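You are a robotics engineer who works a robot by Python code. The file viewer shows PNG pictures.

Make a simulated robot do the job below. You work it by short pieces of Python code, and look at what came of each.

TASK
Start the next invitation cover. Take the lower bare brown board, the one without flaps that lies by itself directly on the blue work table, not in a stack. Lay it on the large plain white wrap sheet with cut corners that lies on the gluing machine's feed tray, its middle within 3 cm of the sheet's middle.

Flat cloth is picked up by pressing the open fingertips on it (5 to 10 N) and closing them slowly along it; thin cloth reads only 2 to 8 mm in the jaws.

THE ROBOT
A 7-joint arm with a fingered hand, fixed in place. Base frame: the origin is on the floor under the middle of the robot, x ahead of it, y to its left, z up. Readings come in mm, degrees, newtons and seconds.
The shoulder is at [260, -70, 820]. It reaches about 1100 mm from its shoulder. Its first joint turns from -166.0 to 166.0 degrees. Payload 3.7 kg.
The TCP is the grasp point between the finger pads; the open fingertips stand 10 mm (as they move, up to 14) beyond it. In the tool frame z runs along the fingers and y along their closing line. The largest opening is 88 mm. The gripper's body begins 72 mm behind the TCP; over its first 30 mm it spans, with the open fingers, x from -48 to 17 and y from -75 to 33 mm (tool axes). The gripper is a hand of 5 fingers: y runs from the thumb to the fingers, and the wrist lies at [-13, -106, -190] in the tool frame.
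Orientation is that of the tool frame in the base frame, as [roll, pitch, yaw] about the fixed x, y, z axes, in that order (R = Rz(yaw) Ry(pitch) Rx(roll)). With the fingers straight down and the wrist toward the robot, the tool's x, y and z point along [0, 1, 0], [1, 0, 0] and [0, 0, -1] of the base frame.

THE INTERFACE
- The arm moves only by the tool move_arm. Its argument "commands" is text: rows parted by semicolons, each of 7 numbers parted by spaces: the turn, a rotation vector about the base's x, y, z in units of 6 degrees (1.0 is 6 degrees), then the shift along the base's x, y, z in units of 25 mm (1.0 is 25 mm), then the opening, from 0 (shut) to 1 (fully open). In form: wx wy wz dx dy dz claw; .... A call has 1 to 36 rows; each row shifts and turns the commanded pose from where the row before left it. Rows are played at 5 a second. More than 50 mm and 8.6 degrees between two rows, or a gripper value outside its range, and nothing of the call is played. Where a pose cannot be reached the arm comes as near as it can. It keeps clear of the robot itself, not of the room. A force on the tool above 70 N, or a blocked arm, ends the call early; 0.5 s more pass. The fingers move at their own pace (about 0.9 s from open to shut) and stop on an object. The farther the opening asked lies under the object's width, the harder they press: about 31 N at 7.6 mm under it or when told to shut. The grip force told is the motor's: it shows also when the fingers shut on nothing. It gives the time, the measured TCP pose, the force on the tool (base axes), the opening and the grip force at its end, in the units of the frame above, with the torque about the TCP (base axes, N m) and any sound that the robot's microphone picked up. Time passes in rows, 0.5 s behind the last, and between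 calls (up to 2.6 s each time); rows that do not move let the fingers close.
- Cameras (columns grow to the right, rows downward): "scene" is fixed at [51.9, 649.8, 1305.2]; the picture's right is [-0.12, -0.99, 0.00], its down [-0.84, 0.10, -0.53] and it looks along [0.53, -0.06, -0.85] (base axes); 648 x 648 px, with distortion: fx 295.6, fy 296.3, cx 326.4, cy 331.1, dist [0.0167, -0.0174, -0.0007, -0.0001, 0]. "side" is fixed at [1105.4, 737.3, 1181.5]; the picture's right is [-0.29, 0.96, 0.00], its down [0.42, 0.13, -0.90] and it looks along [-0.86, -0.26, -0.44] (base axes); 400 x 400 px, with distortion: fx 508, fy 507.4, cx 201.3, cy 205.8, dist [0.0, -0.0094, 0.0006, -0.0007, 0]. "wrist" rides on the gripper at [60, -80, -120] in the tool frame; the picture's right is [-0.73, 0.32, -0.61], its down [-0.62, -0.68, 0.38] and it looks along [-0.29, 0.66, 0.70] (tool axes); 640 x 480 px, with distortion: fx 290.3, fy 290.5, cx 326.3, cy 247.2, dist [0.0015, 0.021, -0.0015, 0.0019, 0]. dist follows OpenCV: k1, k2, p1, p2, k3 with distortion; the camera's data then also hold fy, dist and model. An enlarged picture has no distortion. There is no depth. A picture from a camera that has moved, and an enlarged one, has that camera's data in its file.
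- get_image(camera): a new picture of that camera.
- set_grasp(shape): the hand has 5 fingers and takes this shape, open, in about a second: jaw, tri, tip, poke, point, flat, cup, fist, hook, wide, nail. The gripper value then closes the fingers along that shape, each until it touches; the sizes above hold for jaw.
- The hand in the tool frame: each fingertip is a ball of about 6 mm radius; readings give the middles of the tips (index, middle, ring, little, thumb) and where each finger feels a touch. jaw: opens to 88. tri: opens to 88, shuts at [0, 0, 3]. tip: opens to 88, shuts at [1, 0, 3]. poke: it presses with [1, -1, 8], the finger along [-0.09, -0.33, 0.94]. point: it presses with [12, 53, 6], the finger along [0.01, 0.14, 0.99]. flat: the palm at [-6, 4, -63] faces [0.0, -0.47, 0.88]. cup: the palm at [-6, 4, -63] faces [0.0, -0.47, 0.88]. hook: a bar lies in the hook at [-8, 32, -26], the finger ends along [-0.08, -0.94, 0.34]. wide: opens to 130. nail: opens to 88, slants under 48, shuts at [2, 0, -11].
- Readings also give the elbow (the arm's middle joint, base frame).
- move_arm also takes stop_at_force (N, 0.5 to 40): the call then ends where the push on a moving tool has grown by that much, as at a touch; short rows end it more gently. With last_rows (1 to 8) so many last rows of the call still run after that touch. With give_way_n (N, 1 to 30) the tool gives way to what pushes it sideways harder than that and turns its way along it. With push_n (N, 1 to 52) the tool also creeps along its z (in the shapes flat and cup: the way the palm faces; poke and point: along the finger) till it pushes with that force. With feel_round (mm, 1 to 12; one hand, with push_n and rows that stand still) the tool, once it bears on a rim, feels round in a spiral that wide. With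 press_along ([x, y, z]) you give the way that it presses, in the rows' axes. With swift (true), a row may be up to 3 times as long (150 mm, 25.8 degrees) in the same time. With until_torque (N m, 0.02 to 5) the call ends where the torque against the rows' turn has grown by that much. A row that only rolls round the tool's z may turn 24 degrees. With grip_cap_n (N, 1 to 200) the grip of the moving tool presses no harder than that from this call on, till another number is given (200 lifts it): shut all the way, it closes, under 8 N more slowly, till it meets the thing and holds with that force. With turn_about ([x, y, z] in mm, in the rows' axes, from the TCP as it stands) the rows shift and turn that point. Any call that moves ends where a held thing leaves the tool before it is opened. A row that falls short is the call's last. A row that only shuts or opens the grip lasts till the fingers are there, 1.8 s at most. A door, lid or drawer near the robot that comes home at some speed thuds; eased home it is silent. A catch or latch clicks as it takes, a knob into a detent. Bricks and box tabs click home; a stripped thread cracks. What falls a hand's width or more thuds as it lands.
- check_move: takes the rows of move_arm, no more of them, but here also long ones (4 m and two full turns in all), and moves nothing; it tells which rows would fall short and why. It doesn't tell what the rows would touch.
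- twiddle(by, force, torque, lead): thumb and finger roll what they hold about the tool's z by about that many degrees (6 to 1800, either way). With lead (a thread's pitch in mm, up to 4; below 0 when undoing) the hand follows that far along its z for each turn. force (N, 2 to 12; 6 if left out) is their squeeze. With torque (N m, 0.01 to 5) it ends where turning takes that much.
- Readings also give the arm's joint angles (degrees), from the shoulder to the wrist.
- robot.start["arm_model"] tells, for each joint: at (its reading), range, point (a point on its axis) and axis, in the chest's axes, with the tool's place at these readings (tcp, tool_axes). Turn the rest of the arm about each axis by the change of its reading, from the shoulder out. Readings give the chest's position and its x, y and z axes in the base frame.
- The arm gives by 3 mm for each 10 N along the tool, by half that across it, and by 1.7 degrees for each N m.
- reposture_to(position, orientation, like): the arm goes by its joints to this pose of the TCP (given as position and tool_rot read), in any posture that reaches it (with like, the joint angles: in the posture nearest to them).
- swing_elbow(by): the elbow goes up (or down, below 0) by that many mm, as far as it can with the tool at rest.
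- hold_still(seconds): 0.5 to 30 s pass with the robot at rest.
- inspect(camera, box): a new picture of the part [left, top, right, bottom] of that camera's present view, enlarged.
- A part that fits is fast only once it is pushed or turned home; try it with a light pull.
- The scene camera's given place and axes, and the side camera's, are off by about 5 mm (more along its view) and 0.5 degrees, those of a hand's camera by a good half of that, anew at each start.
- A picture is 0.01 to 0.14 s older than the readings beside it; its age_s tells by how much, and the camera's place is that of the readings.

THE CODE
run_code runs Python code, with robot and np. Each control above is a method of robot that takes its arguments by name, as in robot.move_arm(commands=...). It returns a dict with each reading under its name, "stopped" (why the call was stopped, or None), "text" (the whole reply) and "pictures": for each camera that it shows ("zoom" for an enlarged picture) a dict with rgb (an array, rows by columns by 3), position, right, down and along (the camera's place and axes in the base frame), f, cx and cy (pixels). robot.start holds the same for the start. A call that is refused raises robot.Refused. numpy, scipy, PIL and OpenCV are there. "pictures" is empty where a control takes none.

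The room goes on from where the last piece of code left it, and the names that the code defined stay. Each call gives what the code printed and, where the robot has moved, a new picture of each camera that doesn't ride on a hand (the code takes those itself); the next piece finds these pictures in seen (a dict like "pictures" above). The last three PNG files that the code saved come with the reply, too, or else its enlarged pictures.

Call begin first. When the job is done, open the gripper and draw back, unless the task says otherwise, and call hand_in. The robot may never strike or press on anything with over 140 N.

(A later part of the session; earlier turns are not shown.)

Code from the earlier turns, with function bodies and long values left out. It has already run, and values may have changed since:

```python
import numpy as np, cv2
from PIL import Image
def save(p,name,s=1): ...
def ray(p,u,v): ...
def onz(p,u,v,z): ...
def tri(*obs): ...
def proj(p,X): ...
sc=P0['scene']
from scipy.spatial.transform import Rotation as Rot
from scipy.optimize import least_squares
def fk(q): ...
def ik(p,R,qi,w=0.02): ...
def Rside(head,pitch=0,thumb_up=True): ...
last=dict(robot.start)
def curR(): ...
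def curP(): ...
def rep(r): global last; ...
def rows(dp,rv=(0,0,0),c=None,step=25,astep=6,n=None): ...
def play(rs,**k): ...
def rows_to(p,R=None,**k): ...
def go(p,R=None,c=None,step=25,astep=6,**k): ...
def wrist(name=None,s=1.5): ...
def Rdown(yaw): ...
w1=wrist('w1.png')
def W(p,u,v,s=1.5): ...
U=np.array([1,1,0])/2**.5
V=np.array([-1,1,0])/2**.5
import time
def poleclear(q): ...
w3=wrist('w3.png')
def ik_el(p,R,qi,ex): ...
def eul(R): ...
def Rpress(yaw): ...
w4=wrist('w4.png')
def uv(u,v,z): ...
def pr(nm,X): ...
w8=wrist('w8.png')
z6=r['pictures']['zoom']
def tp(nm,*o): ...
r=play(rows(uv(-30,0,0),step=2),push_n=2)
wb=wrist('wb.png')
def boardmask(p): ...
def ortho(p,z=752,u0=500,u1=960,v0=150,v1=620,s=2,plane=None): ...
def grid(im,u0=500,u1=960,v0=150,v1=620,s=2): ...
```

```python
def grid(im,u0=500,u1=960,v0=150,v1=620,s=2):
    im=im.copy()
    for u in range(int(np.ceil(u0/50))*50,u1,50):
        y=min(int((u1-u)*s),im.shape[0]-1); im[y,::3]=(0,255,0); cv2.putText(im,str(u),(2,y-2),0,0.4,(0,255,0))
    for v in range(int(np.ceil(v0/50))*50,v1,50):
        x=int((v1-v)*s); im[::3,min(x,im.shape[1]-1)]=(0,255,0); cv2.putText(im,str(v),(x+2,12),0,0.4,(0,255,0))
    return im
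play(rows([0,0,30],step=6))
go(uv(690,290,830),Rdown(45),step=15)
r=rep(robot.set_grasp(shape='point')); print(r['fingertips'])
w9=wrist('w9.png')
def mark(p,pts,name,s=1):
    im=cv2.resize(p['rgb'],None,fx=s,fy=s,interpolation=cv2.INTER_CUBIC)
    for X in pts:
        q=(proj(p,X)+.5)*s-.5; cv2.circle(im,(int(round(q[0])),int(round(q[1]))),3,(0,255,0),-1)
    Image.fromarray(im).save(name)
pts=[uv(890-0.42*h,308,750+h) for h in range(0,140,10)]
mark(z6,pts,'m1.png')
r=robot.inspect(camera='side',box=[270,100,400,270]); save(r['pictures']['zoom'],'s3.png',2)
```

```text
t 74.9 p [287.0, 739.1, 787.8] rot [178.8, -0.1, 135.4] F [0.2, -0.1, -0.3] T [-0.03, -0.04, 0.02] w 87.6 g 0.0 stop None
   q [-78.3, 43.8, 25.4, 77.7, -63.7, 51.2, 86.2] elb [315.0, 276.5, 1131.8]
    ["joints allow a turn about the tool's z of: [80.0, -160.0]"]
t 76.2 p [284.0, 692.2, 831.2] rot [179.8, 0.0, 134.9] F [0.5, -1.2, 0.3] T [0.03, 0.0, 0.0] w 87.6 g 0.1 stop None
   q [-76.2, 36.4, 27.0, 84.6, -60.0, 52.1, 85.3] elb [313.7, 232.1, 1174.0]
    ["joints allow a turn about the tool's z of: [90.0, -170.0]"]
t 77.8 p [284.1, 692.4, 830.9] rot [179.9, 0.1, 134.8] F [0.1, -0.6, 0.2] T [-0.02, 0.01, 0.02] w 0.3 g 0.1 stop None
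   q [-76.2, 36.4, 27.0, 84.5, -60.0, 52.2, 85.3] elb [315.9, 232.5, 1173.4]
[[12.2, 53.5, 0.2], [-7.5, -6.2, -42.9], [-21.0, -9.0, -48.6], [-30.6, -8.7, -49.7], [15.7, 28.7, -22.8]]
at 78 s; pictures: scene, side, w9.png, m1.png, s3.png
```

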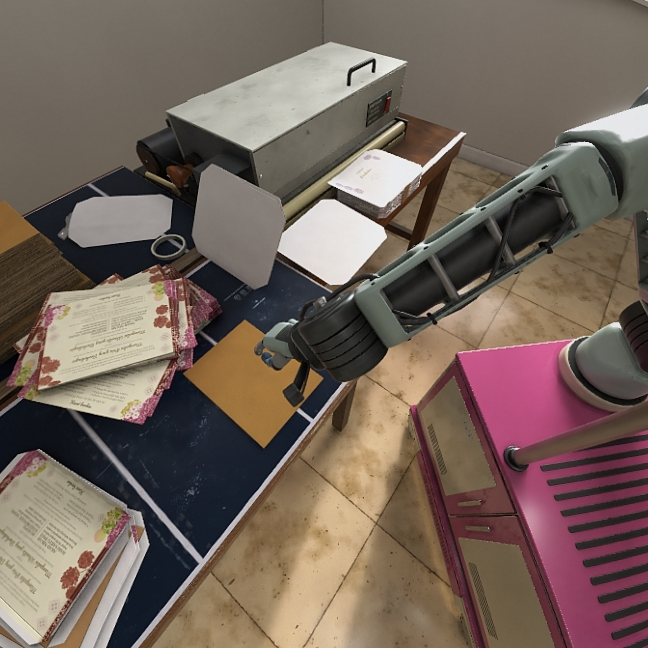

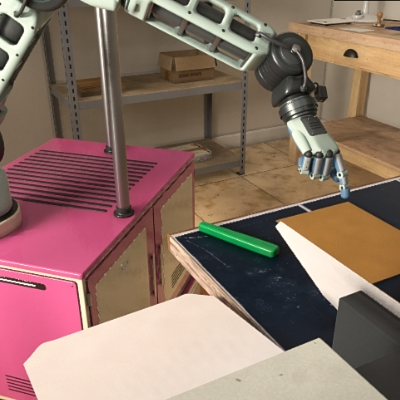

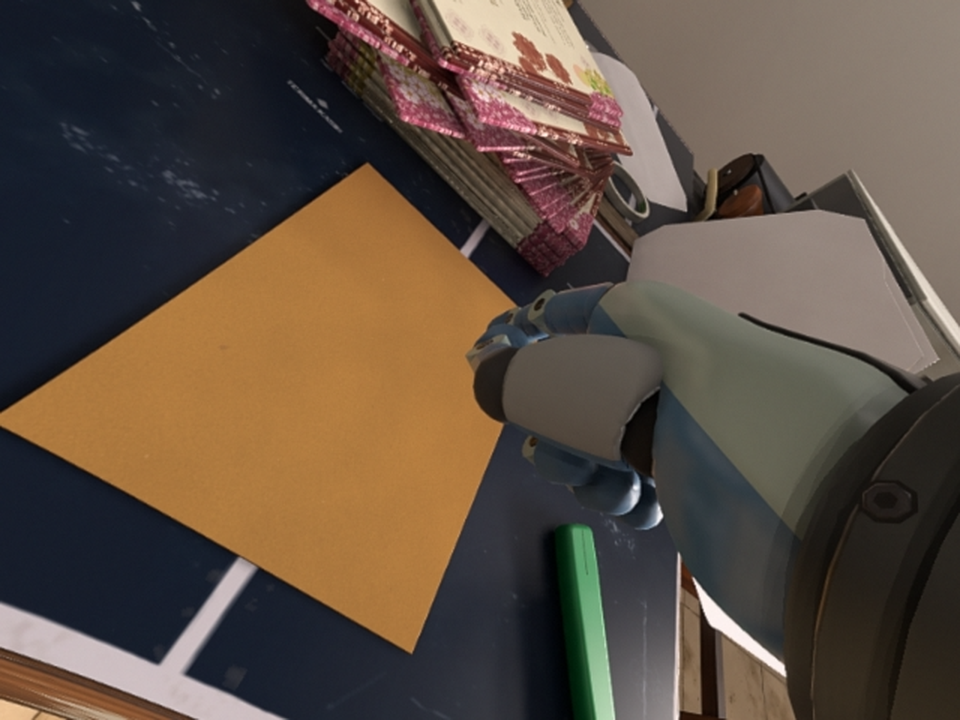

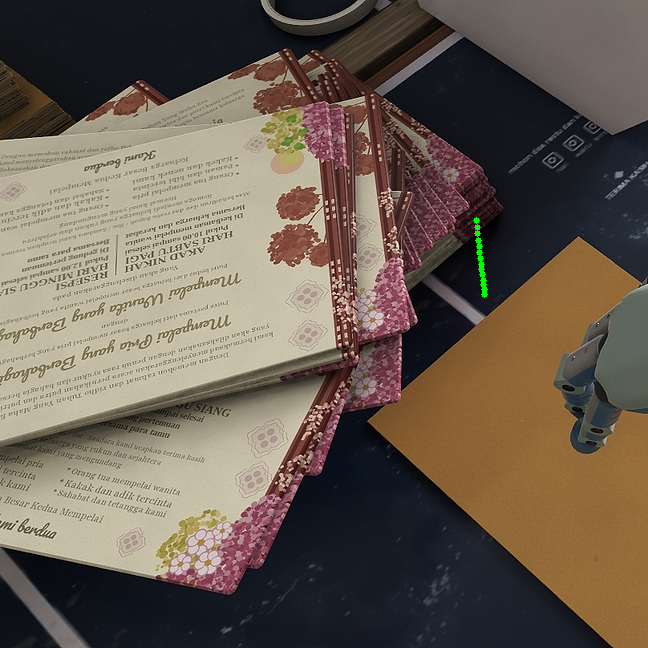

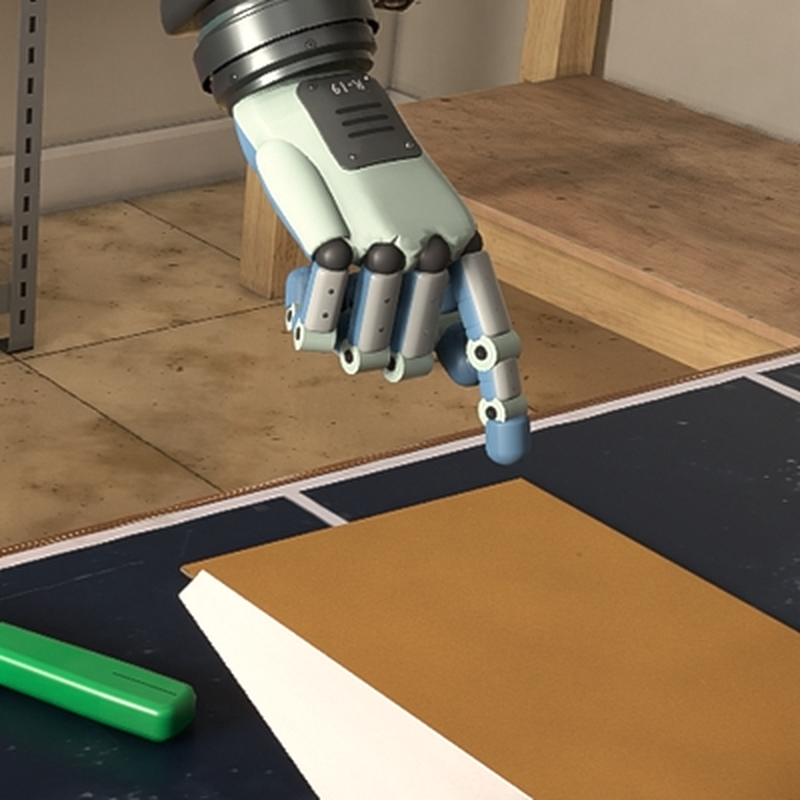

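```python
TIP=np.array([12.2,53.5,0.2])
def Rpt(yaw,t=10): return Rdown(yaw)@Rot.from_euler('x',-t,degrees=True).as_matrix()
def tipnow(): return curP()+curR()@np.array(last['fingertips'][0])
def gotip(X,R,**k): return go(np.array(X)-R@TIP,R,**k)
gotip(uv(830,298,780),Rpt(45),step=15)
gotip(uv(886,298,768),Rpt(45),step=6,stop_at_force=3); pr('tip',tipnow())
r=play(rows([0,0,-18],step=1.0),stop_at_force=2); pr('tip',tipnow())
wa=wrist('wa.png')
r=robot.inspect(camera='scene',box=[170,270,330,430]); save(r['pictures']['zoom'],'z.png')
```

```text
t 79.9 p [347.9, 753.1, 771.7] rot [170.1, 0.2, 134.9] F [0.5, 0.0, 1.1] T [0.02, 0.01, -0.02] w 0.3 g 0.1 stop None
   q [-79.0, 44.0, 18.2, 80.5, -74.3, 44.4, 95.1] elb [314.4, 279.0, 1127.6]
    ["joints allow a turn about the tool's z of: [90.0, -160.0]"]
t 82.5 p [384.3, 790.8, 760.4] rot [170.1, 0.2, 134.9] F [0.1, 0.7, 0.2] T [-0.02, 0.01, 0.02] w 0.3 g 0.1 stop None
   q [-76.5, 49.6, 19.7, 71.8, -73.5, 44.6, 89.2] elb [335.3, 304.9, 1091.8]
    ["joints allow a turn about the tool's z of: [70.0, -130.0]"]
tip [413. 836. 769.] U 883.4 V 299.6
t 86.2 p [384.1, 791.1, 744.7] rot [170.0, 0.1, 134.9] F [-0.1, -0.3, 1.6] T [0.05, -0.06, -0.04] w 0.3 g 0.0 stop stopped in row 16: the force on the tool changed by as much as was asked; the commanded pose now lies on the row's line, as far along as the tool got
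   q [-77.0, 50.4, 18.8, 72.2, -74.5, 43.7, 90.9] elb [336.3, 310.4, 1084.5]
    ['touch: [[11.3, 53.0, 3.5], -, -, -, -]', "joints allow a turn about the tool's z of: [70.0, -130.0]", "stopped in row 16: the force on the tool changed by as much as was asked; the commanded pose now lies on the row's line, as far along as the tool got"]
tip [414. 837. 754.] U 884.7 V 298.9
at 86 s; pictures: scene, side, wa.png, z.png
```

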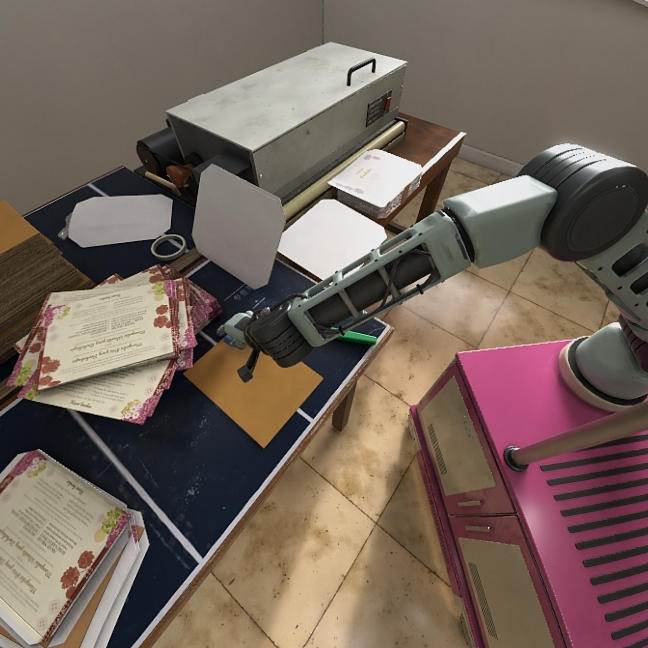

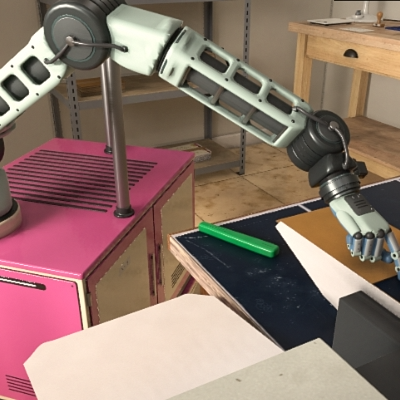

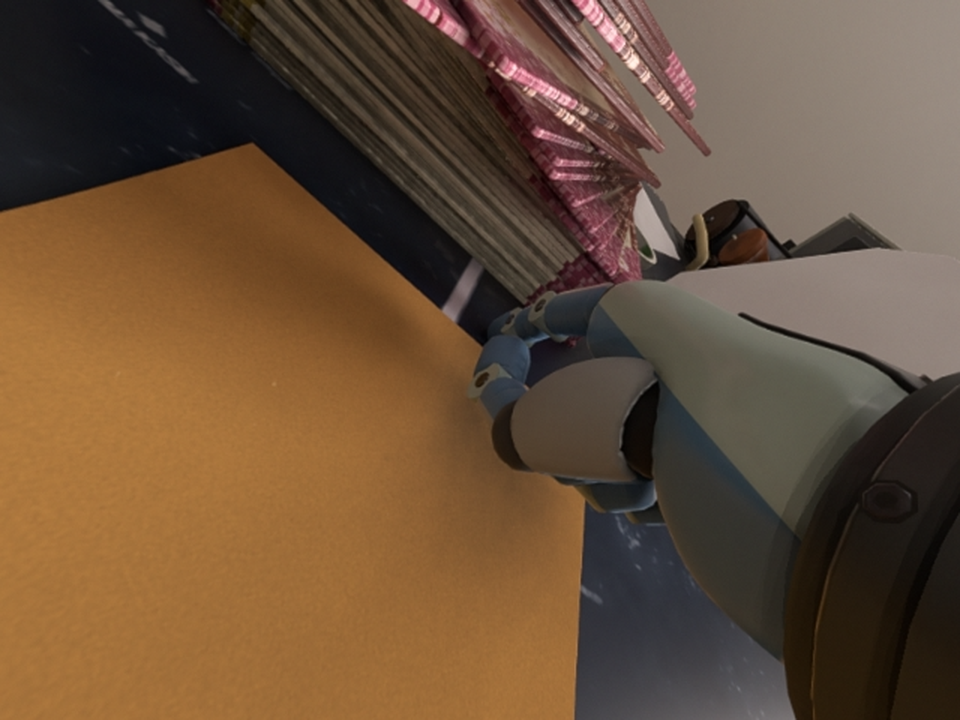

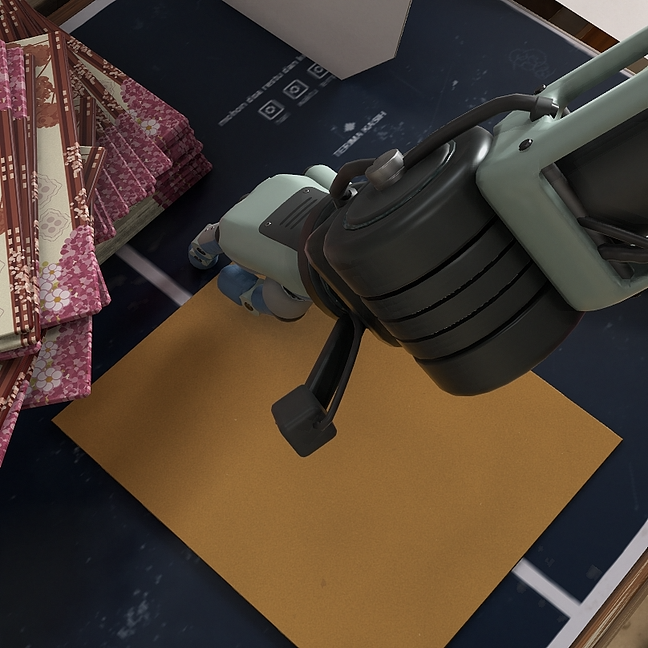

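```python
print(last['fingertips'])
r=play(rows(uv(-45,0,0),step=3),push_n=2); pr('tip',tipnow())
wa=wrist('wa.png')
def zs(box=[170,290,370,490]):
    return robot.inspect(camera='scene',box=box)['pictures']['zoom']
z=zs(); Image.fromarray(grid(ortho(z))).save('o.png')
```

```text
[[11.2, 54.5, 0.2], [-8.2, -6.2, -48.1], [-21.1, -8.4, -52.2], [-30.7, -9.4, -55.7], [15.8, 25.8, -22.6]]
t 89.5 p [354.2, 760.8, 743.8] rot [169.3, -0.2, 134.8] F [2.1, 2.0, 6.3] T [0.26, -0.21, -0.02] w 80.5 g 0.1 stop None
   q [-79.3, 46.6, 17.1, 79.9, -77.3, 43.0, 98.2] elb [316.0, 291.1, 1112.3]
    ['touch: [[11.8, 52.7, 2.9], -, -, -, -]', "joints allow a turn about the tool's z of: [90.0, -160.0]"]
tip [383. 805. 754.] U 840.3 V 298.0
at 90 s; pictures: scene, side, wa.png, o.png
```

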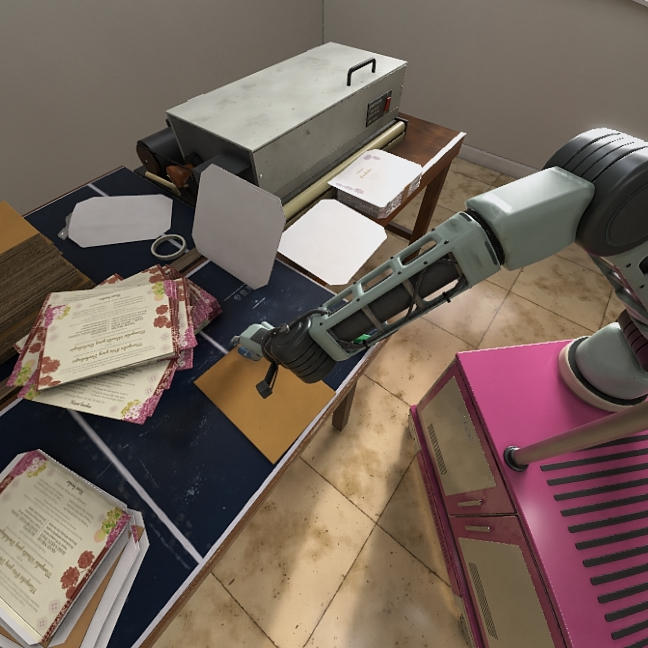

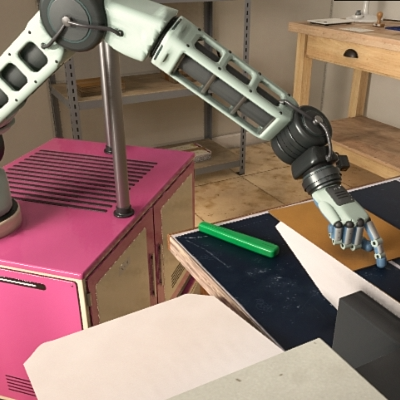

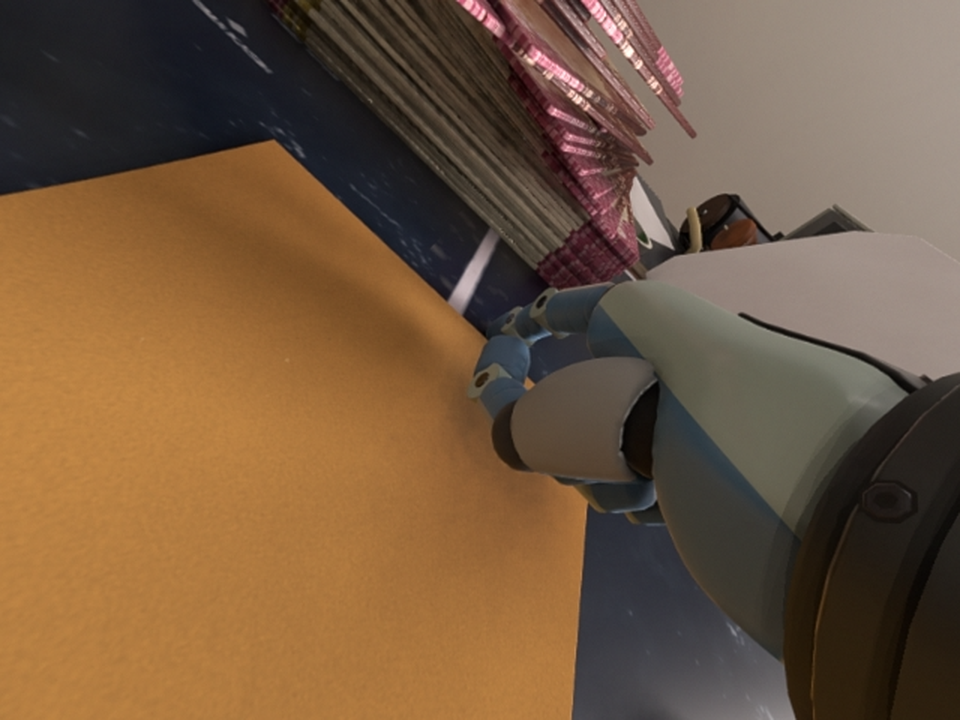

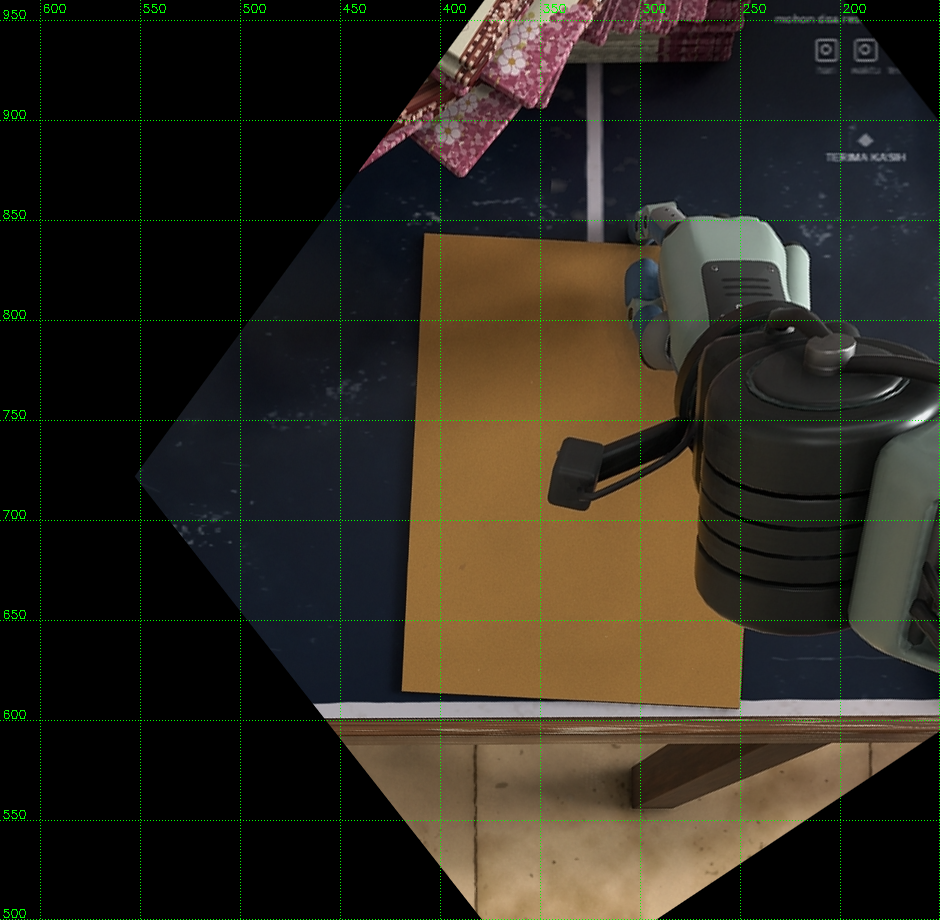

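```python
play(rows(uv(4,0,12),step=4))
from scipy.optimize import minimize
HL,HW=114.5,85.0; EDGE=593.
def R2(a): c,s=np.cos(a),np.sin(a); return np.array([[c,-s],[s,c]])
CORN=np.array([[HL,HW],[-HL,HW],[-HL,-HW],[HL,-HW]])
def corners(s): return s[:2]+CORN@R2(s[2]).T
def support(s):
    P=corners(s);out=[]
    for a,b in zip(P,np.roll(P,-1,0)):
        if a[0]>=EDGE: out.append(a)
        if (a[0]-EDGE)*(b[0]-EDGE)<0: out.append(a+(b-a)*(EDGE-a[0])/(b[0]-a[0]))
    Q=np.array(out)-s[:2]
    A=np.vstack([np.ones(len(Q)),Q.T]); N=np.linalg.pinv(A)@np.array([1,0,0.]); N=np.maximum(N,0)
    return Q,N
WS=np.linspace(-0.012,0.012,241)
def pstep(s,c,d):
    Q,N=support(s); r=R2(s[2])@c; rel=Q-r
    vx=d[0]-WS[:,None]*rel[:,1]*np.linalg.norm(d); vy=d[1]+WS[:,None]*rel[:,0]*np.linalg.norm(d)
    w=WS[np.argmin(np.hypot(vx,vy)@N)]*np.linalg.norm(d)
    P=s[:2]+r+d; a=s[2]+w
    return np.r_[P-R2(a)@c,a]
NORM={'far':np.array([-1,0.]),'near':np.array([1,0.]),'left':np.array([0,-1.]),'right':np.array([0,1.])}
def cpt(e,t): return {'far':np.array([HL,t]),'near':np.array([-HL,t]),'left':np.array([t,HW]),'right':np.array([t,-HW])}[e]
OVER=np.array([[880,600],[790,502],[822,395],[846,362],[905,322],[932,256],[1000,256],[1000,600]],np.float32)
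GREEN=np.array([[600,90],[600,125],[735,195],[750,160]],np.float32)
COVER=np.array([[620,700],[687,605],[730,592],[970,640],[970,700]],np.float32)
def pd(poly,p): return -cv2.pointPolygonTest(poly,(float(p[0]),float(p[1])),True)
def okstate(s):
    if s[0]<EDGE+36: return False
    P=corners(s)
    if P[:,0].max()>910: return False
    for p in P:
        if pd(GREEN,p)<20 or pd(COVER,p)<20: return False
    if pd(P.astype(np.float32),(735,195))<20: return False
    return True
def okfinger(p): return pd(OVER,p)>38 and pd(GREEN,p)>35 and pd(COVER,p)>35
def push(s,e,t,L,ds=5,ang=0):
    c=cpt(e,t);out=[]
    for i in range(int(L/ds)):
        n=R2(s[2])@NORM[e]; f=s[:2]+R2(s[2])@c-n*(12 if i==0 else 5)
        if not okfinger(f): break
        s=pstep(s,c,R2(np.radians(ang))@n*ds)
        if not okstate(s): break
        out.append(s)
    return out
s0=np.array([725,330,np.radians(-2.7)])
print(push(np.array([758,326,0.]),'far',-28,35)[-1]*[1,1,57.3])
acts=[(e,t) for e in ('far','near') for t in (-70,-35,0,35,70)]+[(e,t) for e in ('left','right') for t in (-100,-50,0,50,100)]
def cost(s): return abs(abs(np.degrees(s[2]))-90)*2+abs(s[0]-632)*0.6+max(0,s[1]-420)*0.3
beam=[(s0,[])]
for depth in range(4):
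    new={}
    for s,h in beam:
        for e,t in acts:
            for i,x in enumerate(push(s,e,t,240,ds=8)):
                if i%2==0: continue
                key=(int(x[0]/20),int(x[1]/20),int(np.degrees(x[2])/6))
                if key not in new or cost(x)<cost(new[key][0]): new[key]=(x,h+[(e,t,(i+1)*8,(x*[1,1,57.3]).round(0).tolist())])
    L=sorted(new.values(),key=lambda a:cost(a[0])); beam=L[:60]
    print(depth); [print('  ',round(cost(b[0])),b[1]) for b in L[:3]]
```

```text
t 90.9 p [357.6, 763.7, 752.5] rot [170.0, -0.2, 135.3] F [0.8, -0.1, 0.5] T [0.0, -0.01, -0.02] w 80.5 g 0.0 stop None
   q [-78.5, 46.3, 17.9, 79.0, -75.9, 43.0, 95.8] elb [322.1, 288.9, 1113.1]
    ["joints allow a turn about the tool's z of: [90.0, -150.0]"]
Traceback (most recent call last):
  File "code23", line 48, in <module>
    print(push(np.array([758,326,0.]),'far',-28,35)[-1]*[1,1,57.3])
          ~~~~~~~~~~~~~~~~~~~~~~~~~~~~~~~~~~~~~~~~~^^^^
IndexError: list index out of range
at 91 s; pictures: scene, side
```

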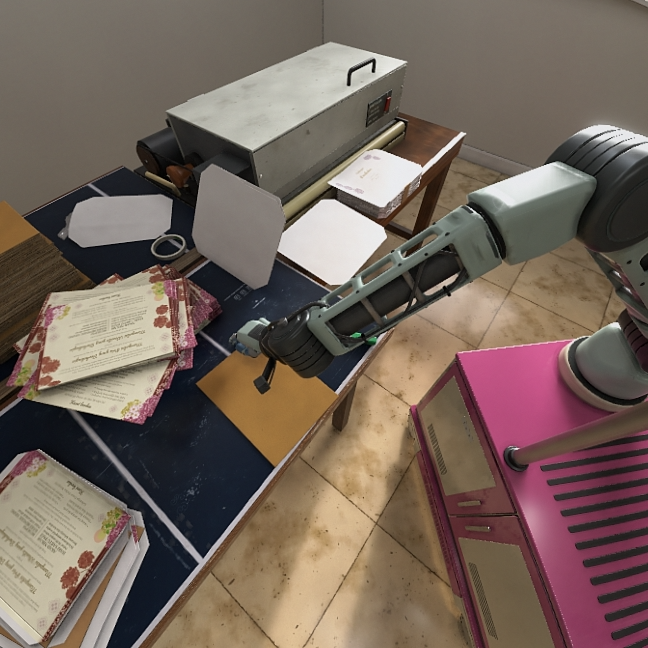

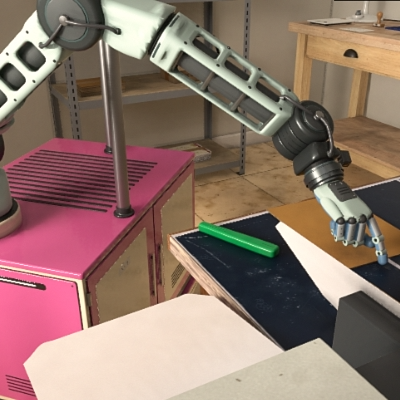

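```python
s=np.array([758,326,0.])
for i in range(7): s=pstep(s,cpt('far',-28),np.array([-5,0.]))
print(s*[1,1,57.3])
acts=[(e,t) for e in ('far','near') for t in (-70,-35,0,35,70)]+[(e,t) for e in ('left','right') for t in (-100,-50,0,50,100)]
def cost(s): return abs(abs(np.degrees(s[2]))-90)*2+abs(s[0]-632)*0.6+max(0,s[1]-420)*0.3
def search(s0,D=4,B=50):
  beam=[(s0,[])]
  for depth in range(D):
    new={}
    for s,h in beam:
        for e,t in acts:
            for i,x in enumerate(push(s,e,t,240,ds=8)):
                if i%2==0: continue
                key=(int(x[0]/20),int(x[1]/20),int(np.degrees(x[2])/6))
                if key not in new or cost(x)<cost(new[key][0]): new[key]=(x,h+[(e,t,(i+1)*8,(x*[1,1,57.3]).round(0).tolist())])
    L=sorted(new.values(),key=lambda a:cost(a[0])); beam=L[:B]
    print(depth); [print('  ',round(cost(b[0])),b[1]) for b in L[:3]]
t=time.time(); search(s0); print(time.time()-t)
```

```text
[724.16258204 330.38641212  -2.20605   ]
0
   148 [('far', -70, 112, [639.0, 376.0, -18.0])]
   151 [('right', 100, 128, [671.0, 397.0, 26.0])]
   159 [('far', -70, 96, [650.0, 367.0, -16.0])]
1
   95 [('left', 0, 16, [724.0, 314.0, -3.0]), ('right', 100, 192, [631.0, 397.0, 43.0])]
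   109 [('left', 0, 16, [724.0, 314.0, -3.0]), ('right', 100, 176, [641.0, 394.0, 38.0])]
   111 [('right', 100, 128, [671.0, 397.0, 26.0]), ('far', 70, 64, [632.0, 356.0, 34.0])]
2
   61 [('right', -100, 64, [751.0, 366.0, -17.0]), ('far', -70, 208, [630.0, 499.0, -44.0]), ('near', 70, 208, [675.0, 325.0, -72.0])]
   65 [('right', -100, 64, [751.0, 366.0, -17.0]), ('far', -70, 208, [630.0, 499.0, -44.0]), ('near', 70, 192, [675.0, 339.0, -70.0])]
   69 [('right', -100, 64, [751.0, 366.0, -17.0]), ('far', -70, 208, [630.0, 499.0, -44.0]), ('near', 70, 176, [674.0, 353.0, -68.0])]
3
   4 [('right', -50, 80, [753.0, 396.0, -15.0]), ('far', -70, 192, [635.0, 514.0, -41.0]), ('near', 70, 224, [689.0, 329.0, -72.0]), ('left', 100, 80, [637.0, 346.0, -90.0])]
   7 [('right', -100, 64, [751.0, 366.0, -17.0]), ('far', -70, 208, [630.0, 499.0, -44.0]), ('near', 70, 208, [675.0, 325.0, -72.0]), ('left', 100, 64, [634.0, 339.0, -87.0])]
   9 [('right', -50, 80, [753.0, 396.0, -15.0]), ('far', -70, 176, [643.0, 502.0, -39.0]), ('near', 70, 192, [700.0, 347.0, -65.0]), ('left', 100, 96, [637.0, 363.0, -87.0])]
16.286476373672485
at 91 s; pictures: none, as the robot has not moved
```

```python
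res=[]
for pre in (0,16,32):
  sa=s0 if pre==0 else (push(s0,'left',0,pre,ds=8) or [s0])[-1]
  for t1 in (100,85):
    for i,a in enumerate(push(sa,'right',t1,240,ds=8)):
      if i<10 or i%2: continue
      for t2 in (-100,-80):
        for j,b in enumerate(push(a,'left',t2,240,ds=8)):
          if j%2: continue
          for t3 in (100,70,40):
            for k,c in enumerate(push(b,'right',t3,200,ds=8)):
                res.append((cost(c),pre,t1,(i+1)*8,(a*[1,1,57.3]).round(0),t2,(j+1)*8,(b*[1,1,57.3]).round(0),t3,(k+1)*8,(c*[1,1,57.3]).round(0)))
res.sort(key=lambda a:a[0])
for r_ in res[:8]: print(r_)
print([r_ for r_ in res if r_[1]==0][:3])
```

```text
(np.float64(41.087962626924146), 32, 100, 168, array([646., 384.,  36.]), -80, 88, array([709., 363.,  56.]), 40, 88, array([631., 382.,  70.]))
(np.float64(43.715259625052745), 32, 100, 184, array([636., 388.,  41.]), -80, 72, array([688., 375.,  58.]), 40, 64, array([631., 388.,  68.]))
(np.float64(43.85749847212541), 32, 100, 184, array([636., 388.,  41.]), -100, 72, array([683., 382.,  59.]), 40, 56, array([633., 392.,  68.]))
(np.float64(43.980551427877565), 16, 100, 184, array([636., 396.,  41.]), -80, 72, array([689., 383.,  58.]), 40, 64, array([631., 396.,  68.]))
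(np.float64(44.27172859817513), 32, 85, 184, array([634., 400.,  40.]), -100, 72, array([681., 394.,  59.]), 40, 56, array([631., 404.,  68.]))
(np.float64(44.32783738704483), 16, 100, 184, array([636., 396.,  41.]), -100, 72, array([683., 390.,  59.]), 40, 56, array([633., 401.,  68.]))
(np.float64(44.955026969843786), 32, 85, 184, array([634., 400.,  40.]), -80, 72, array([687., 387.,  58.]), 40, 64, array([630., 400.,  68.]))
(np.float64(46.76191177800735), 32, 100, 168, array([646., 384.,  36.]), -80, 88, array([709., 363.,  56.]), 40, 80, array([638., 381.,  68.]))
[(np.float64(53.09107112945547), 0, 100, 104, array([684., 388.,  20.]), -100, 104, array([745., 351.,  43.]), 40, 136, array([632., 402.,  63.])), (np.float64(57.66871792191212), 0, 85, 104, array([685., 396.,  19.]), -80, 104, array([748., 346.,  40.]), 40, 144, array([631., 405.,  62.])), (np.float64(58.71959859584704), 0, 85, 184, array([636., 425.,  40.]), -100, 56, array([672., 419.,  54.]), 40, 48, array([630., 431.,  63.]))]
at 91 s; pictures: none, as the robot has not moved
```

```python
def okfinger(p): return pd(OVER,p)>38 and pd(GREEN,p)>45 and pd(COVER,p)>45 and p[0]>603
acts=[(e,t) for e in ('far','near') for t in (-72,-35,0,35,72)]+[(e,t) for e in ('left','right') for t in (-100,-50,0,50,100)]
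def search(s0,D=5,B=120,mid=645):
  beam=[(s0,[])]
  for depth in range(D):
    new={}
    for s,h in beam:
        for e,t in acts:
            for i,x in enumerate(push(s,e,t,240,ds=8)):
                if i%2==0: continue
                key=(int(x[0]/15),int(x[1]/25),int(np.degrees(x[2])/6))
                if key not in new or cost(x)<cost(new[key][0]): new[key]=(x,h+[(e,t,(i+1)*8,(x*[1,1,57.3]).round(0).tolist())])
    L=sorted(new.values(),key=lambda a:cost(a[0]))
    print(depth); [print('  ',round(cost(b[0])),b[1]) for b in L[:3]]
    if cost(L[0][0])<6: break
    L=[b for b in L if b[0][0]>=mid]; L.sort(key=lambda b:abs(abs(np.degrees(b[0][2]))-90)*2+0.15*abs(b[0][0]-680)); beam=L[:B]
def est(p,s,show='o.png',rng_=18):
    box=dict(u0=480,u1=940,v0=150,v1=680,s=2)
    im=ortho(p,**box); hsv=cv2.cvtColor(cv2.GaussianBlur(im,(3,3),0),cv2.COLOR_RGB2HSV).astype(float)
    m=((hsv[...,0]>=14)&(hsv[...,0]<=22)&(hsv[...,1]>135)&(hsv[...,2]>85)).astype(np.float32)
    def samp(P): return cv2.remap(m,((box['v1']-P[...,1])*2).astype(np.float32),((box['u1']-P[...,0])*2).astype(np.float32),cv2.INTER_LINEAR)
    s=np.array(s,float)
    for it in range(4):
        E=[];ts=np.arange(-rng_,rng_,0.5)
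        for e,H in (('far',HW),('near',HW),('left',HL),('right',HL)):
            for t in np.linspace(-H+8,H-8,24):
                n=-R2(s[2])@NORM[e]; c=s[:2]+R2(s[2])@cpt(e,t)
                v=samp((c+ts[:,None]*n)[None])[0]
                if v[:6].mean()<0.9: continue
                j=np.argmax(v<0.5)
                if j>0: E.append((e,c+n*(ts[j]-0.25)))
        def f(x): return np.array([(-R2(x[2])@NORM[e])@(P-x[:2])-(HL if e in('far','near') else HW) for e,P in E])
        s=least_squares(f,s,loss='cauchy',f_scale=1.0 if it else 3,x_scale=[1,1,.01]).x
    inl=np.abs(f(s))<1.5
    print('board',(s*[1,1,180/np.pi]).round(1),{e:int(sum(i for (a,_),i in zip(E,inl) if a==e)) for e in NORM})
    if show:
        im=grid(im,**box); P=corners(s); q=np.c_[(box['v1']-P[:,1])*2,(box['u1']-P[:,0])*2].round().astype(np.int32)
        cv2.polylines(im,[q],True,(255,0,0),1); Image.fromarray(im).resize((795,690)).save(show)
    return s
def zs(box=[140,290,380,530]): return robot.inspect(camera='scene',box=box)['pictures']['zoom']
sB=est(zs(),s0)
t=time.time(); search(sB); print(time.time()-t)
```

```text
board [717.8 329.1  -3.5] {'far': 14, 'near': 24, 'left': 24, 'right': 0}
0
   103 [('right', 100, 176, [634.0, 407.0, 39.0])]
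   118 [('right', 100, 160, [644.0, 403.0, 35.0])]
   132 [('right', 100, 144, [654.0, 399.0, 31.0])]
1
   95 [('left', -100, 32, [728.0, 309.0, 4.0]), ('right', 100, 176, [637.0, 382.0, 44.0])]
   103 [('right', 100, 144, [654.0, 399.0, 31.0]), ('right', 100, 32, [634.0, 407.0, 39.0])]
   105 [('left', 50, 16, [713.0, 316.0, -6.0]), ('right', 100, 176, [632.0, 394.0, 37.0])]
2
   66 [('right', 100, 144, [654.0, 399.0, 31.0]), ('left', 0, 96, [703.0, 317.0, 31.0]), ('right', 100, 112, [631.0, 338.0, 57.0])]
   74 [('right', 100, 144, [654.0, 399.0, 31.0]), ('left', 0, 80, [694.0, 330.0, 31.0]), ('right', 100, 96, [634.0, 350.0, 54.0])]
   75 [('right', 100, 128, [663.0, 394.0, 26.0]), ('left', 0, 80, [699.0, 323.0, 26.0]), ('right', 100, 112, [629.0, 348.0, 53.0])]
3
   11 [('right', -100, 80, [752.0, 372.0, -21.0]), ('far', -72, 144, [669.0, 465.0, -41.0]), ('near', 72, 144, [713.0, 349.0, -61.0]), ('left', 100, 112, [638.0, 363.0, -86.0])]
   25 [('right', -100, 80, [752.0, 372.0, -21.0]), ('far', -72, 144, [669.0, 465.0, -41.0]), ('near', 72, 144, [713.0, 349.0, -61.0]), ('left', 100, 96, [648.0, 359.0, -83.0])]
   52 [('right', -100, 80, [752.0, 372.0, -21.0]), ('far', -72, 144, [669.0, 465.0, -41.0]), ('near', 72, 144, [713.0, 349.0, -61.0]), ('left', 100, 64, [669.0, 353.0, -75.0])]
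4
   9 [('right', -100, 80, [752.0, 372.0, -21.0]), ('far', -72, 144, [669.0, 465.0, -41.0]), ('near', 72, 144, [713.0, 349.0, -61.0]), ('right', -50, 16, [727.0, 353.0, -63.0]), ('left', 100, 128, [642.0, 374.0, -91.0])]
   9 [('right', -100, 96, [761.0, 379.0, -24.0]), ('far', -72, 128, [690.0, 465.0, -42.0]), ('left', 0, 32, [669.0, 441.0, -42.0]), ('near', 72, 128, [707.0, 338.0, -60.0]), ('left', 100, 112, [633.0, 352.0, -86.0])]
   10 [('right', -100, 80, [752.0, 372.0, -21.0]), ('far', -72, 144, [669.0, 465.0, -41.0]), ('near', 72, 144, [713.0, 349.0, -61.0]), ('right', -50, 16, [727.0, 353.0, -63.0]), ('left', 100, 144, [632.0, 379.0, -95.0])]
22.75373077392578
at 91 s; pictures: o.png
```

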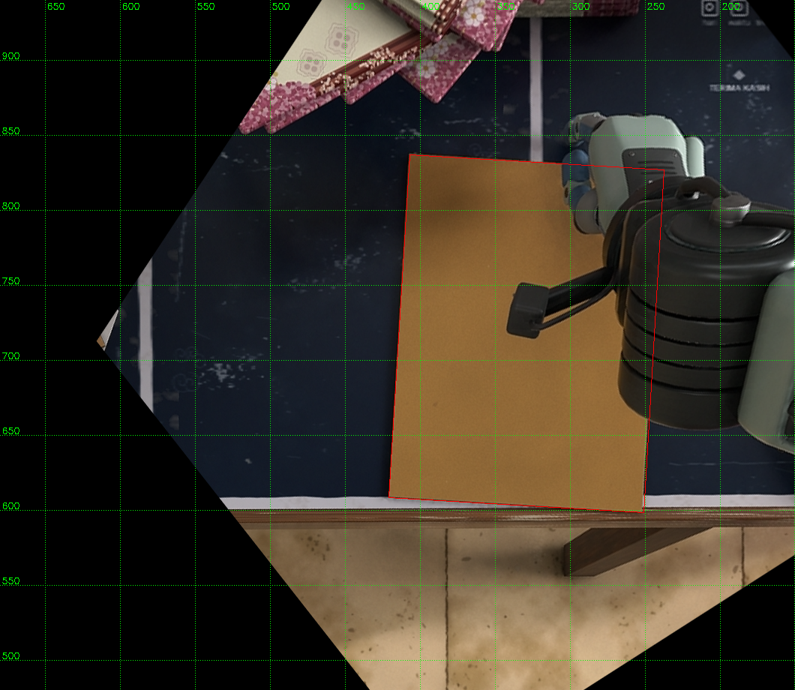

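```python
def xy(p2,z): return uv(p2[0],p2[1],z)
def path(s,e,t,L,ds=4):
    c=cpt(e,t); F=[]
    for i in range(int(L/ds)+1):
        n=R2(s[2])@NORM[e]; F.append(s[:2]+R2(s[2])@c-n*4)
        if i<int(L/ds): s=pstep(s,c,n*ds)
    return np.array(F),s
def approach(s,e,t,yaw,zup=778):
    n=R2(s[2])@NORM[e]; st=s[:2]+R2(s[2])@cpt(e,t)-n*13
    if tipnow()[2]<zup-4: play(rows([0,0,zup-tipnow()[2]],step=8))
    gotip(xy(st,zup),Rpt(yaw),step=18)
    gotip(xy(st,762),Rpt(yaw),step=6)
    r=play(rows([0,0,-12],step=1.0),stop_at_force=2); pr('tip',tipnow()); print('pole',poleclear(last['joint angles']))
def shove(s,e,t,L):
    F,s1=path(s,e,t,L); T=tipnow(); cur=np.array([T@U,T@V]); rs=[]
    for f in F:
        rs+=rows(xy(f-cur,0),step=4.5); cur=f
    play(rs,push_n=2); pr('tip',tipnow()); print('pred',(s1*[1,1,57.3]).round(1),'pole',poleclear(last['joint angles']))
    return s1
def liftoff(s,e):
    n=R2(s[2])@NORM[e]
    play(rows(xy(-n*7,1),step=3)+rows([0,0,26],step=7))
approach(sB,'right',-98,55)
sp=shove(sB,'right',-98,80); liftoff(sp,'right')
sB=est(zs(),sp)
```

```text
t 91.9 p [356.4, 762.3, 768.8] rot [170.0, -0.2, 135.3] F [0.0, 0.3, 0.5] T [0.0, 0.0, 0.0] w 0.1 g 0.1 stop None
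   q [-78.2, 45.2, 18.6, 78.6, -74.3, 43.9, 93.7] elb [320.7, 282.7, 1120.1]
    ["joints allow a turn about the tool's z of: [80.0, -150.0]"]
t 95.2 p [246.4, 552.6, 770.4] rot [169.9, -0.1, 144.8] F [0.1, 0.4, -0.3] T [-0.02, -0.02, -0.02] w 0.1 g 0.0 stop None
   q [-84.2, 23.3, 18.3, 118.6, -90.8, 37.5, 121.1] elb [269.1, 151.3, 1233.2]
    ["joints allow a turn about the tool's z of: [130.0, -200.0]"]
t 96.2 p [247.1, 552.6, 753.7] rot [170.0, -0.1, 144.8] F [-0.1, -0.2, -0.9] T [0.01, 0.01, 0.02] w 0.1 g 0.1 stop None
   q [-84.5, 24.9, 18.0, 119.2, -94.0, 37.8, 124.7] elb [269.1, 160.4, 1227.6]
    ["joints allow a turn about the tool's z of: [130.0, -200.0]"]
t 99.1 p [244.8, 552.8, 745.4] rot [169.9, -0.1, 144.8] F [0.5, -0.2, 0.5] T [0.0, 0.0, 0.0] w 80.5 g 0.0 stop stopped in row 12: the force on the tool changed by as much as was asked; the commanded pose now lies on the row's line, as far along as the tool got
   q [-84.6, 25.8, 18.0, 119.5, -95.6, 38.1, 126.6] elb [266.5, 169.6, 1223.2]
    ['touch: [[11.7, 51.8, 5.5], -, -, -, -]', "joints allow a turn about the tool's z of: [130.0, -200.0]", "stopped in row 12: the force on the tool changed by as much as was asked; the commanded pose now lies on the row's line, as far along as the tool got"]
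tip [264. 602. 754.] U 612.6 V 239.0
pole 134
t 103.9 p [198.3, 625.5, 745.2] rot [169.8, -0.2, 144.7] F [0.4, -1.5, 2.0] T [0.1, -0.05, -0.11] w 80.5 g 0.0 stop None
   q [-88.0, 33.4, 19.8, 106.1, -87.8, 42.6, 117.7] elb [258.1, 218.4, 1189.5]
    ['touch: [[10.3, 51.7, 3.6], -, -, -, -]', "joints allow a turn about the tool's z of: [130.0, -200.0]"]
tip [219. 673. 755.] U 630.9 V 321.1
pred [752.3 373.7 -20.4] pole 131
t 105.8 p [201.4, 619.9, 769.5] rot [170.0, -0.1, 144.8] F [-0.3, -0.4, -0.1] T [0.0, -0.01, -0.01] w 80.5 g 0.0 stop None
   q [-86.9, 30.7, 20.6, 106.5, -84.8, 42.5, 114.1] elb [259.1, 199.5, 1202.0]
    ["joints allow a turn about the tool's z of: [130.0, -50.0]"]
board [736.8 382.6 -18.9] {'far': 24, 'near': 24, 'left': 24, 'right': 24}
at 106 s; pictures: scene, side, o.png
```

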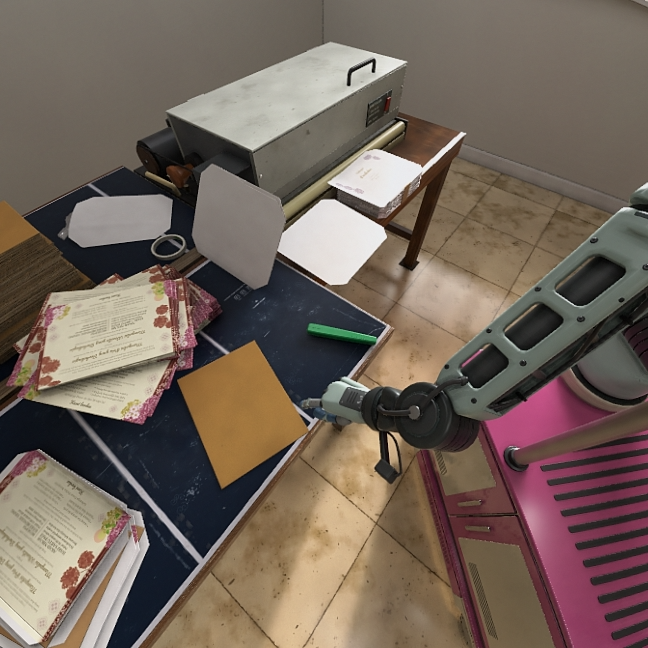

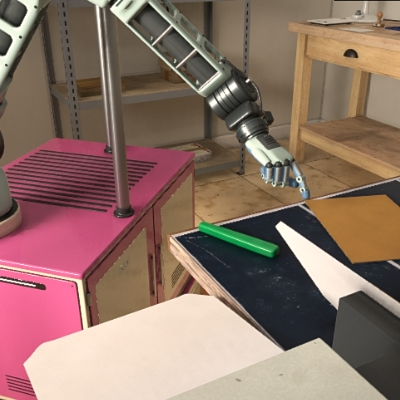

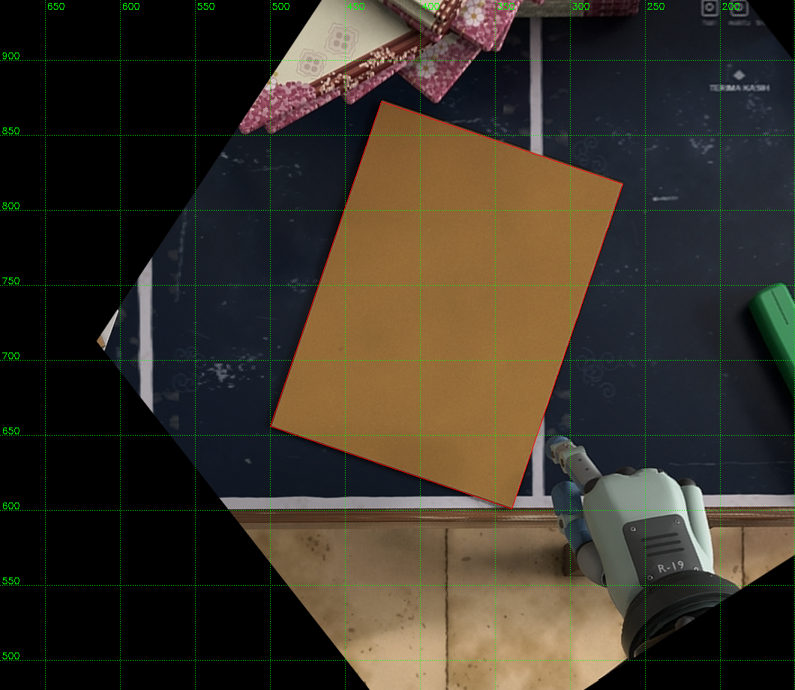

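```python
TS=np.linspace(-0.9,0.9,37); WS2=np.linspace(-0.012,0.012,97)
def pstep(s,c,d,mu=0.1):
    Q,N=support(s); r=R2(s[2])@c; rel=Q-r; L=np.linalg.norm(d); n=d/L; tt=np.array([-n[1],n[0]])
    vx=n[0]+TS[:,None,None]*tt[0]-WS2[None,:,None]*rel[:,1]; vy=n[1]+TS[:,None,None]*tt[1]+WS2[None,:,None]*rel[:,0]
    Pw=np.hypot(vx,vy)@N+mu*0.6*np.abs(TS)[:,None]
    i,j=np.unravel_index(np.argmin(Pw),Pw.shape)
    P=s[:2]+r+(n+TS[i]*tt)*L; a=s[2]+WS2[j]*L
    return np.r_[P-R2(a)@c,a]
print(path(np.array([717.8,329.1,np.radians(-3.5)]),'right',-98,80)[1]*[1,1,57.3])
t=time.time(); search(sB,D=4,B=50); print(time.time()-t)
def fix_elbow(p,R,ex=340):
    q,e=ik_el(np.array(p),R,np.array(last['joint angles']),ex); print('want',q.round(0),round(e,1),poleclear(q))
    rep(robot.reposture_to(position=[float(x) for x in p],orientation=eul(R),like=[float(x) for x in q])); print('pole',poleclear(last['joint angles']))
play(rows([0,0,50],step=12))
fix_elbow(curP()+[20,20,0],Rpt(55))
```

```text
[733.10415624 377.22106975 -20.69025781]
0
   88 [('far', -72, 176, [634.0, 464.0, -53.0])]
   105 [('far', -72, 144, [649.0, 446.0, -47.0])]
   119 [('far', -35, 128, [634.0, 441.0, -34.0])]
1
   45 [('far', -72, 144, [649.0, 446.0, -47.0]), ('near', 72, 176, [692.0, 330.0, -85.0])]
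   51 [('far', -72, 144, [649.0, 446.0, -47.0]), ('near', 72, 160, [691.0, 343.0, -82.0])]
   57 [('far', -72, 144, [649.0, 446.0, -47.0]), ('near', 72, 144, [691.0, 355.0, -79.0])]
2
   4 [('far', -72, 144, [649.0, 446.0, -47.0]), ('near', 72, 128, [689.0, 366.0, -76.0]), ('left', 50, 64, [638.0, 362.0, -90.0])]
   6 [('far', -72, 112, [666.0, 429.0, -40.0]), ('near', 72, 144, [717.0, 338.0, -70.0]), ('left', 50, 96, [640.0, 328.0, -91.0])]
   6 [('far', -72, 144, [649.0, 446.0, -47.0]), ('near', 72, 112, [687.0, 378.0, -72.0]), ('left', 100, 80, [640.0, 373.0, -91.0])]
14.248586177825928
t 107.4 p [201.0, 618.5, 821.1] rot [170.0, -0.1, 144.8] F [-0.4, 0.2, -0.1] T [0.03, 0.0, -0.02] w 80.5 g 0.0 stop None
   q [-85.3, 26.9, 22.7, 104.4, -77.8, 43.9, 105.7] elb [264.9, 175.7, 1219.8]
    ["joints allow a turn about the tool's z of: [130.0, -240.0]"]
want [-68.  34.  45. 102. -87.  53. 105.] 0.0 195
t 108.8 p [219.6, 638.9, 821.3] rot [170.2, -0.1, 145.3] F [0.6, -0.9, -0.3] T [-0.01, -0.03, -0.01] w 80.5 g 0.0 stop None
   q [-69.4, 33.1, 42.5, 101.8, -85.7, 51.9, 104.6] elb [332.0, 206.1, 1195.7]
pole 188
at 109 s; pictures: scene, side
```

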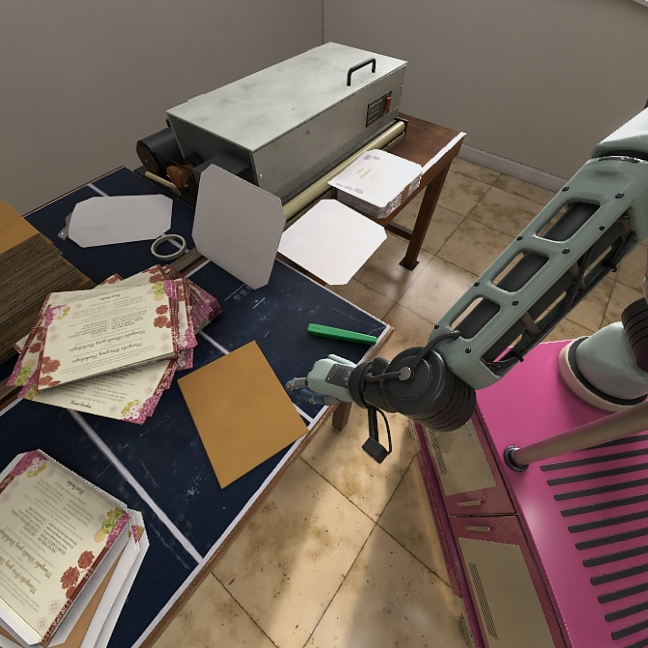

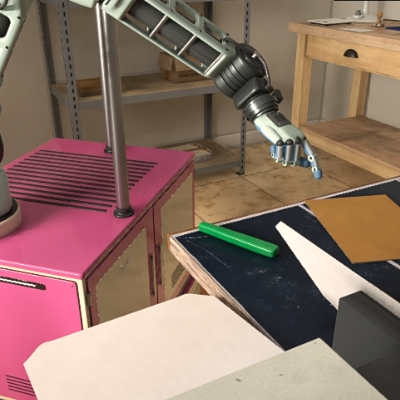

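```python
approach(sB,'far',-68,50)
sp=shove(sB,'far',-68,64)
sB=est(zs(),sp)
```

```text
t 111.5 p [372.2, 739.0, 768.7] rot [169.9, -0.1, 140.0] F [-0.2, -0.8, 0.1] T [0.0, 0.0, 0.02] w 80.5 g 0.0 stop None
   q [-64.0, 46.1, 37.5, 85.4, -89.0, 47.7, 96.1] elb [393.0, 263.3, 1120.3]
    ["joints allow a turn about the tool's z of: [110.0, -160.0]"]
t 112.5 p [369.8, 737.1, 752.5] rot [169.9, -0.1, 140.0] F [0.4, 0.1, -0.2] T [0.02, 0.05, -0.02] w 80.5 g 0.0 stop None
   q [-64.6, 46.9, 36.7, 86.1, -90.6, 47.2, 98.3] elb [393.7, 270.6, 1115.4]
    ["joints allow a turn about the tool's z of: [110.0, -170.0]"]
t 115.2 p [369.4, 737.6, 744.5] rot [169.7, -0.2, 140.0] F [-0.3, 0.0, 0.9] T [0.1, -0.07, -0.01] w 0.1 g 0.0 stop stopped in row 11: the force on the tool changed by as much as was asked; the commanded pose now lies on the row's line, as far along as the tool got
   q [-64.9, 47.2, 36.1, 86.5, -91.7, 46.9, 99.6] elb [394.5, 270.3, 1114.0]
    ['touch: [[11.2, 51.6, 5.1], -, -, -, -]', "joints allow a turn about the tool's z of: [110.0, -170.0]", "stopped in row 11: the force on the tool changed by as much as was asked; the commanded pose now lies on the row's line, as far along as the tool got"]
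tip [395. 785. 754.] U 834.1 V 276.1
pole 254
t 119.3 p [310.1, 695.5, 743.0] rot [169.2, 0.0, 139.6] F [2.9, 1.7, 7.8] T [0.36, -0.2, -0.12] w 80.5 g 0.0 stop None
   q [-68.3, 43.2, 36.1, 94.8, -93.4, 49.9, 108.5] elb [366.6, 258.8, 1139.0]
    ['touch: [[13.2, 52.3, 4.6], -, -, -, -]', "joints allow a turn about the tool's z of: [130.0, -50.0]"]
tip [335. 741. 753.] U 760.5 V 287.2
pred [693.1 406.9 -30.6] pole 239
board [694.4 404.9 -30.4] {'far': 20, 'near': 24, 'left': 24, 'right': 20}
at 119 s; pictures: scene, side, o.png
```

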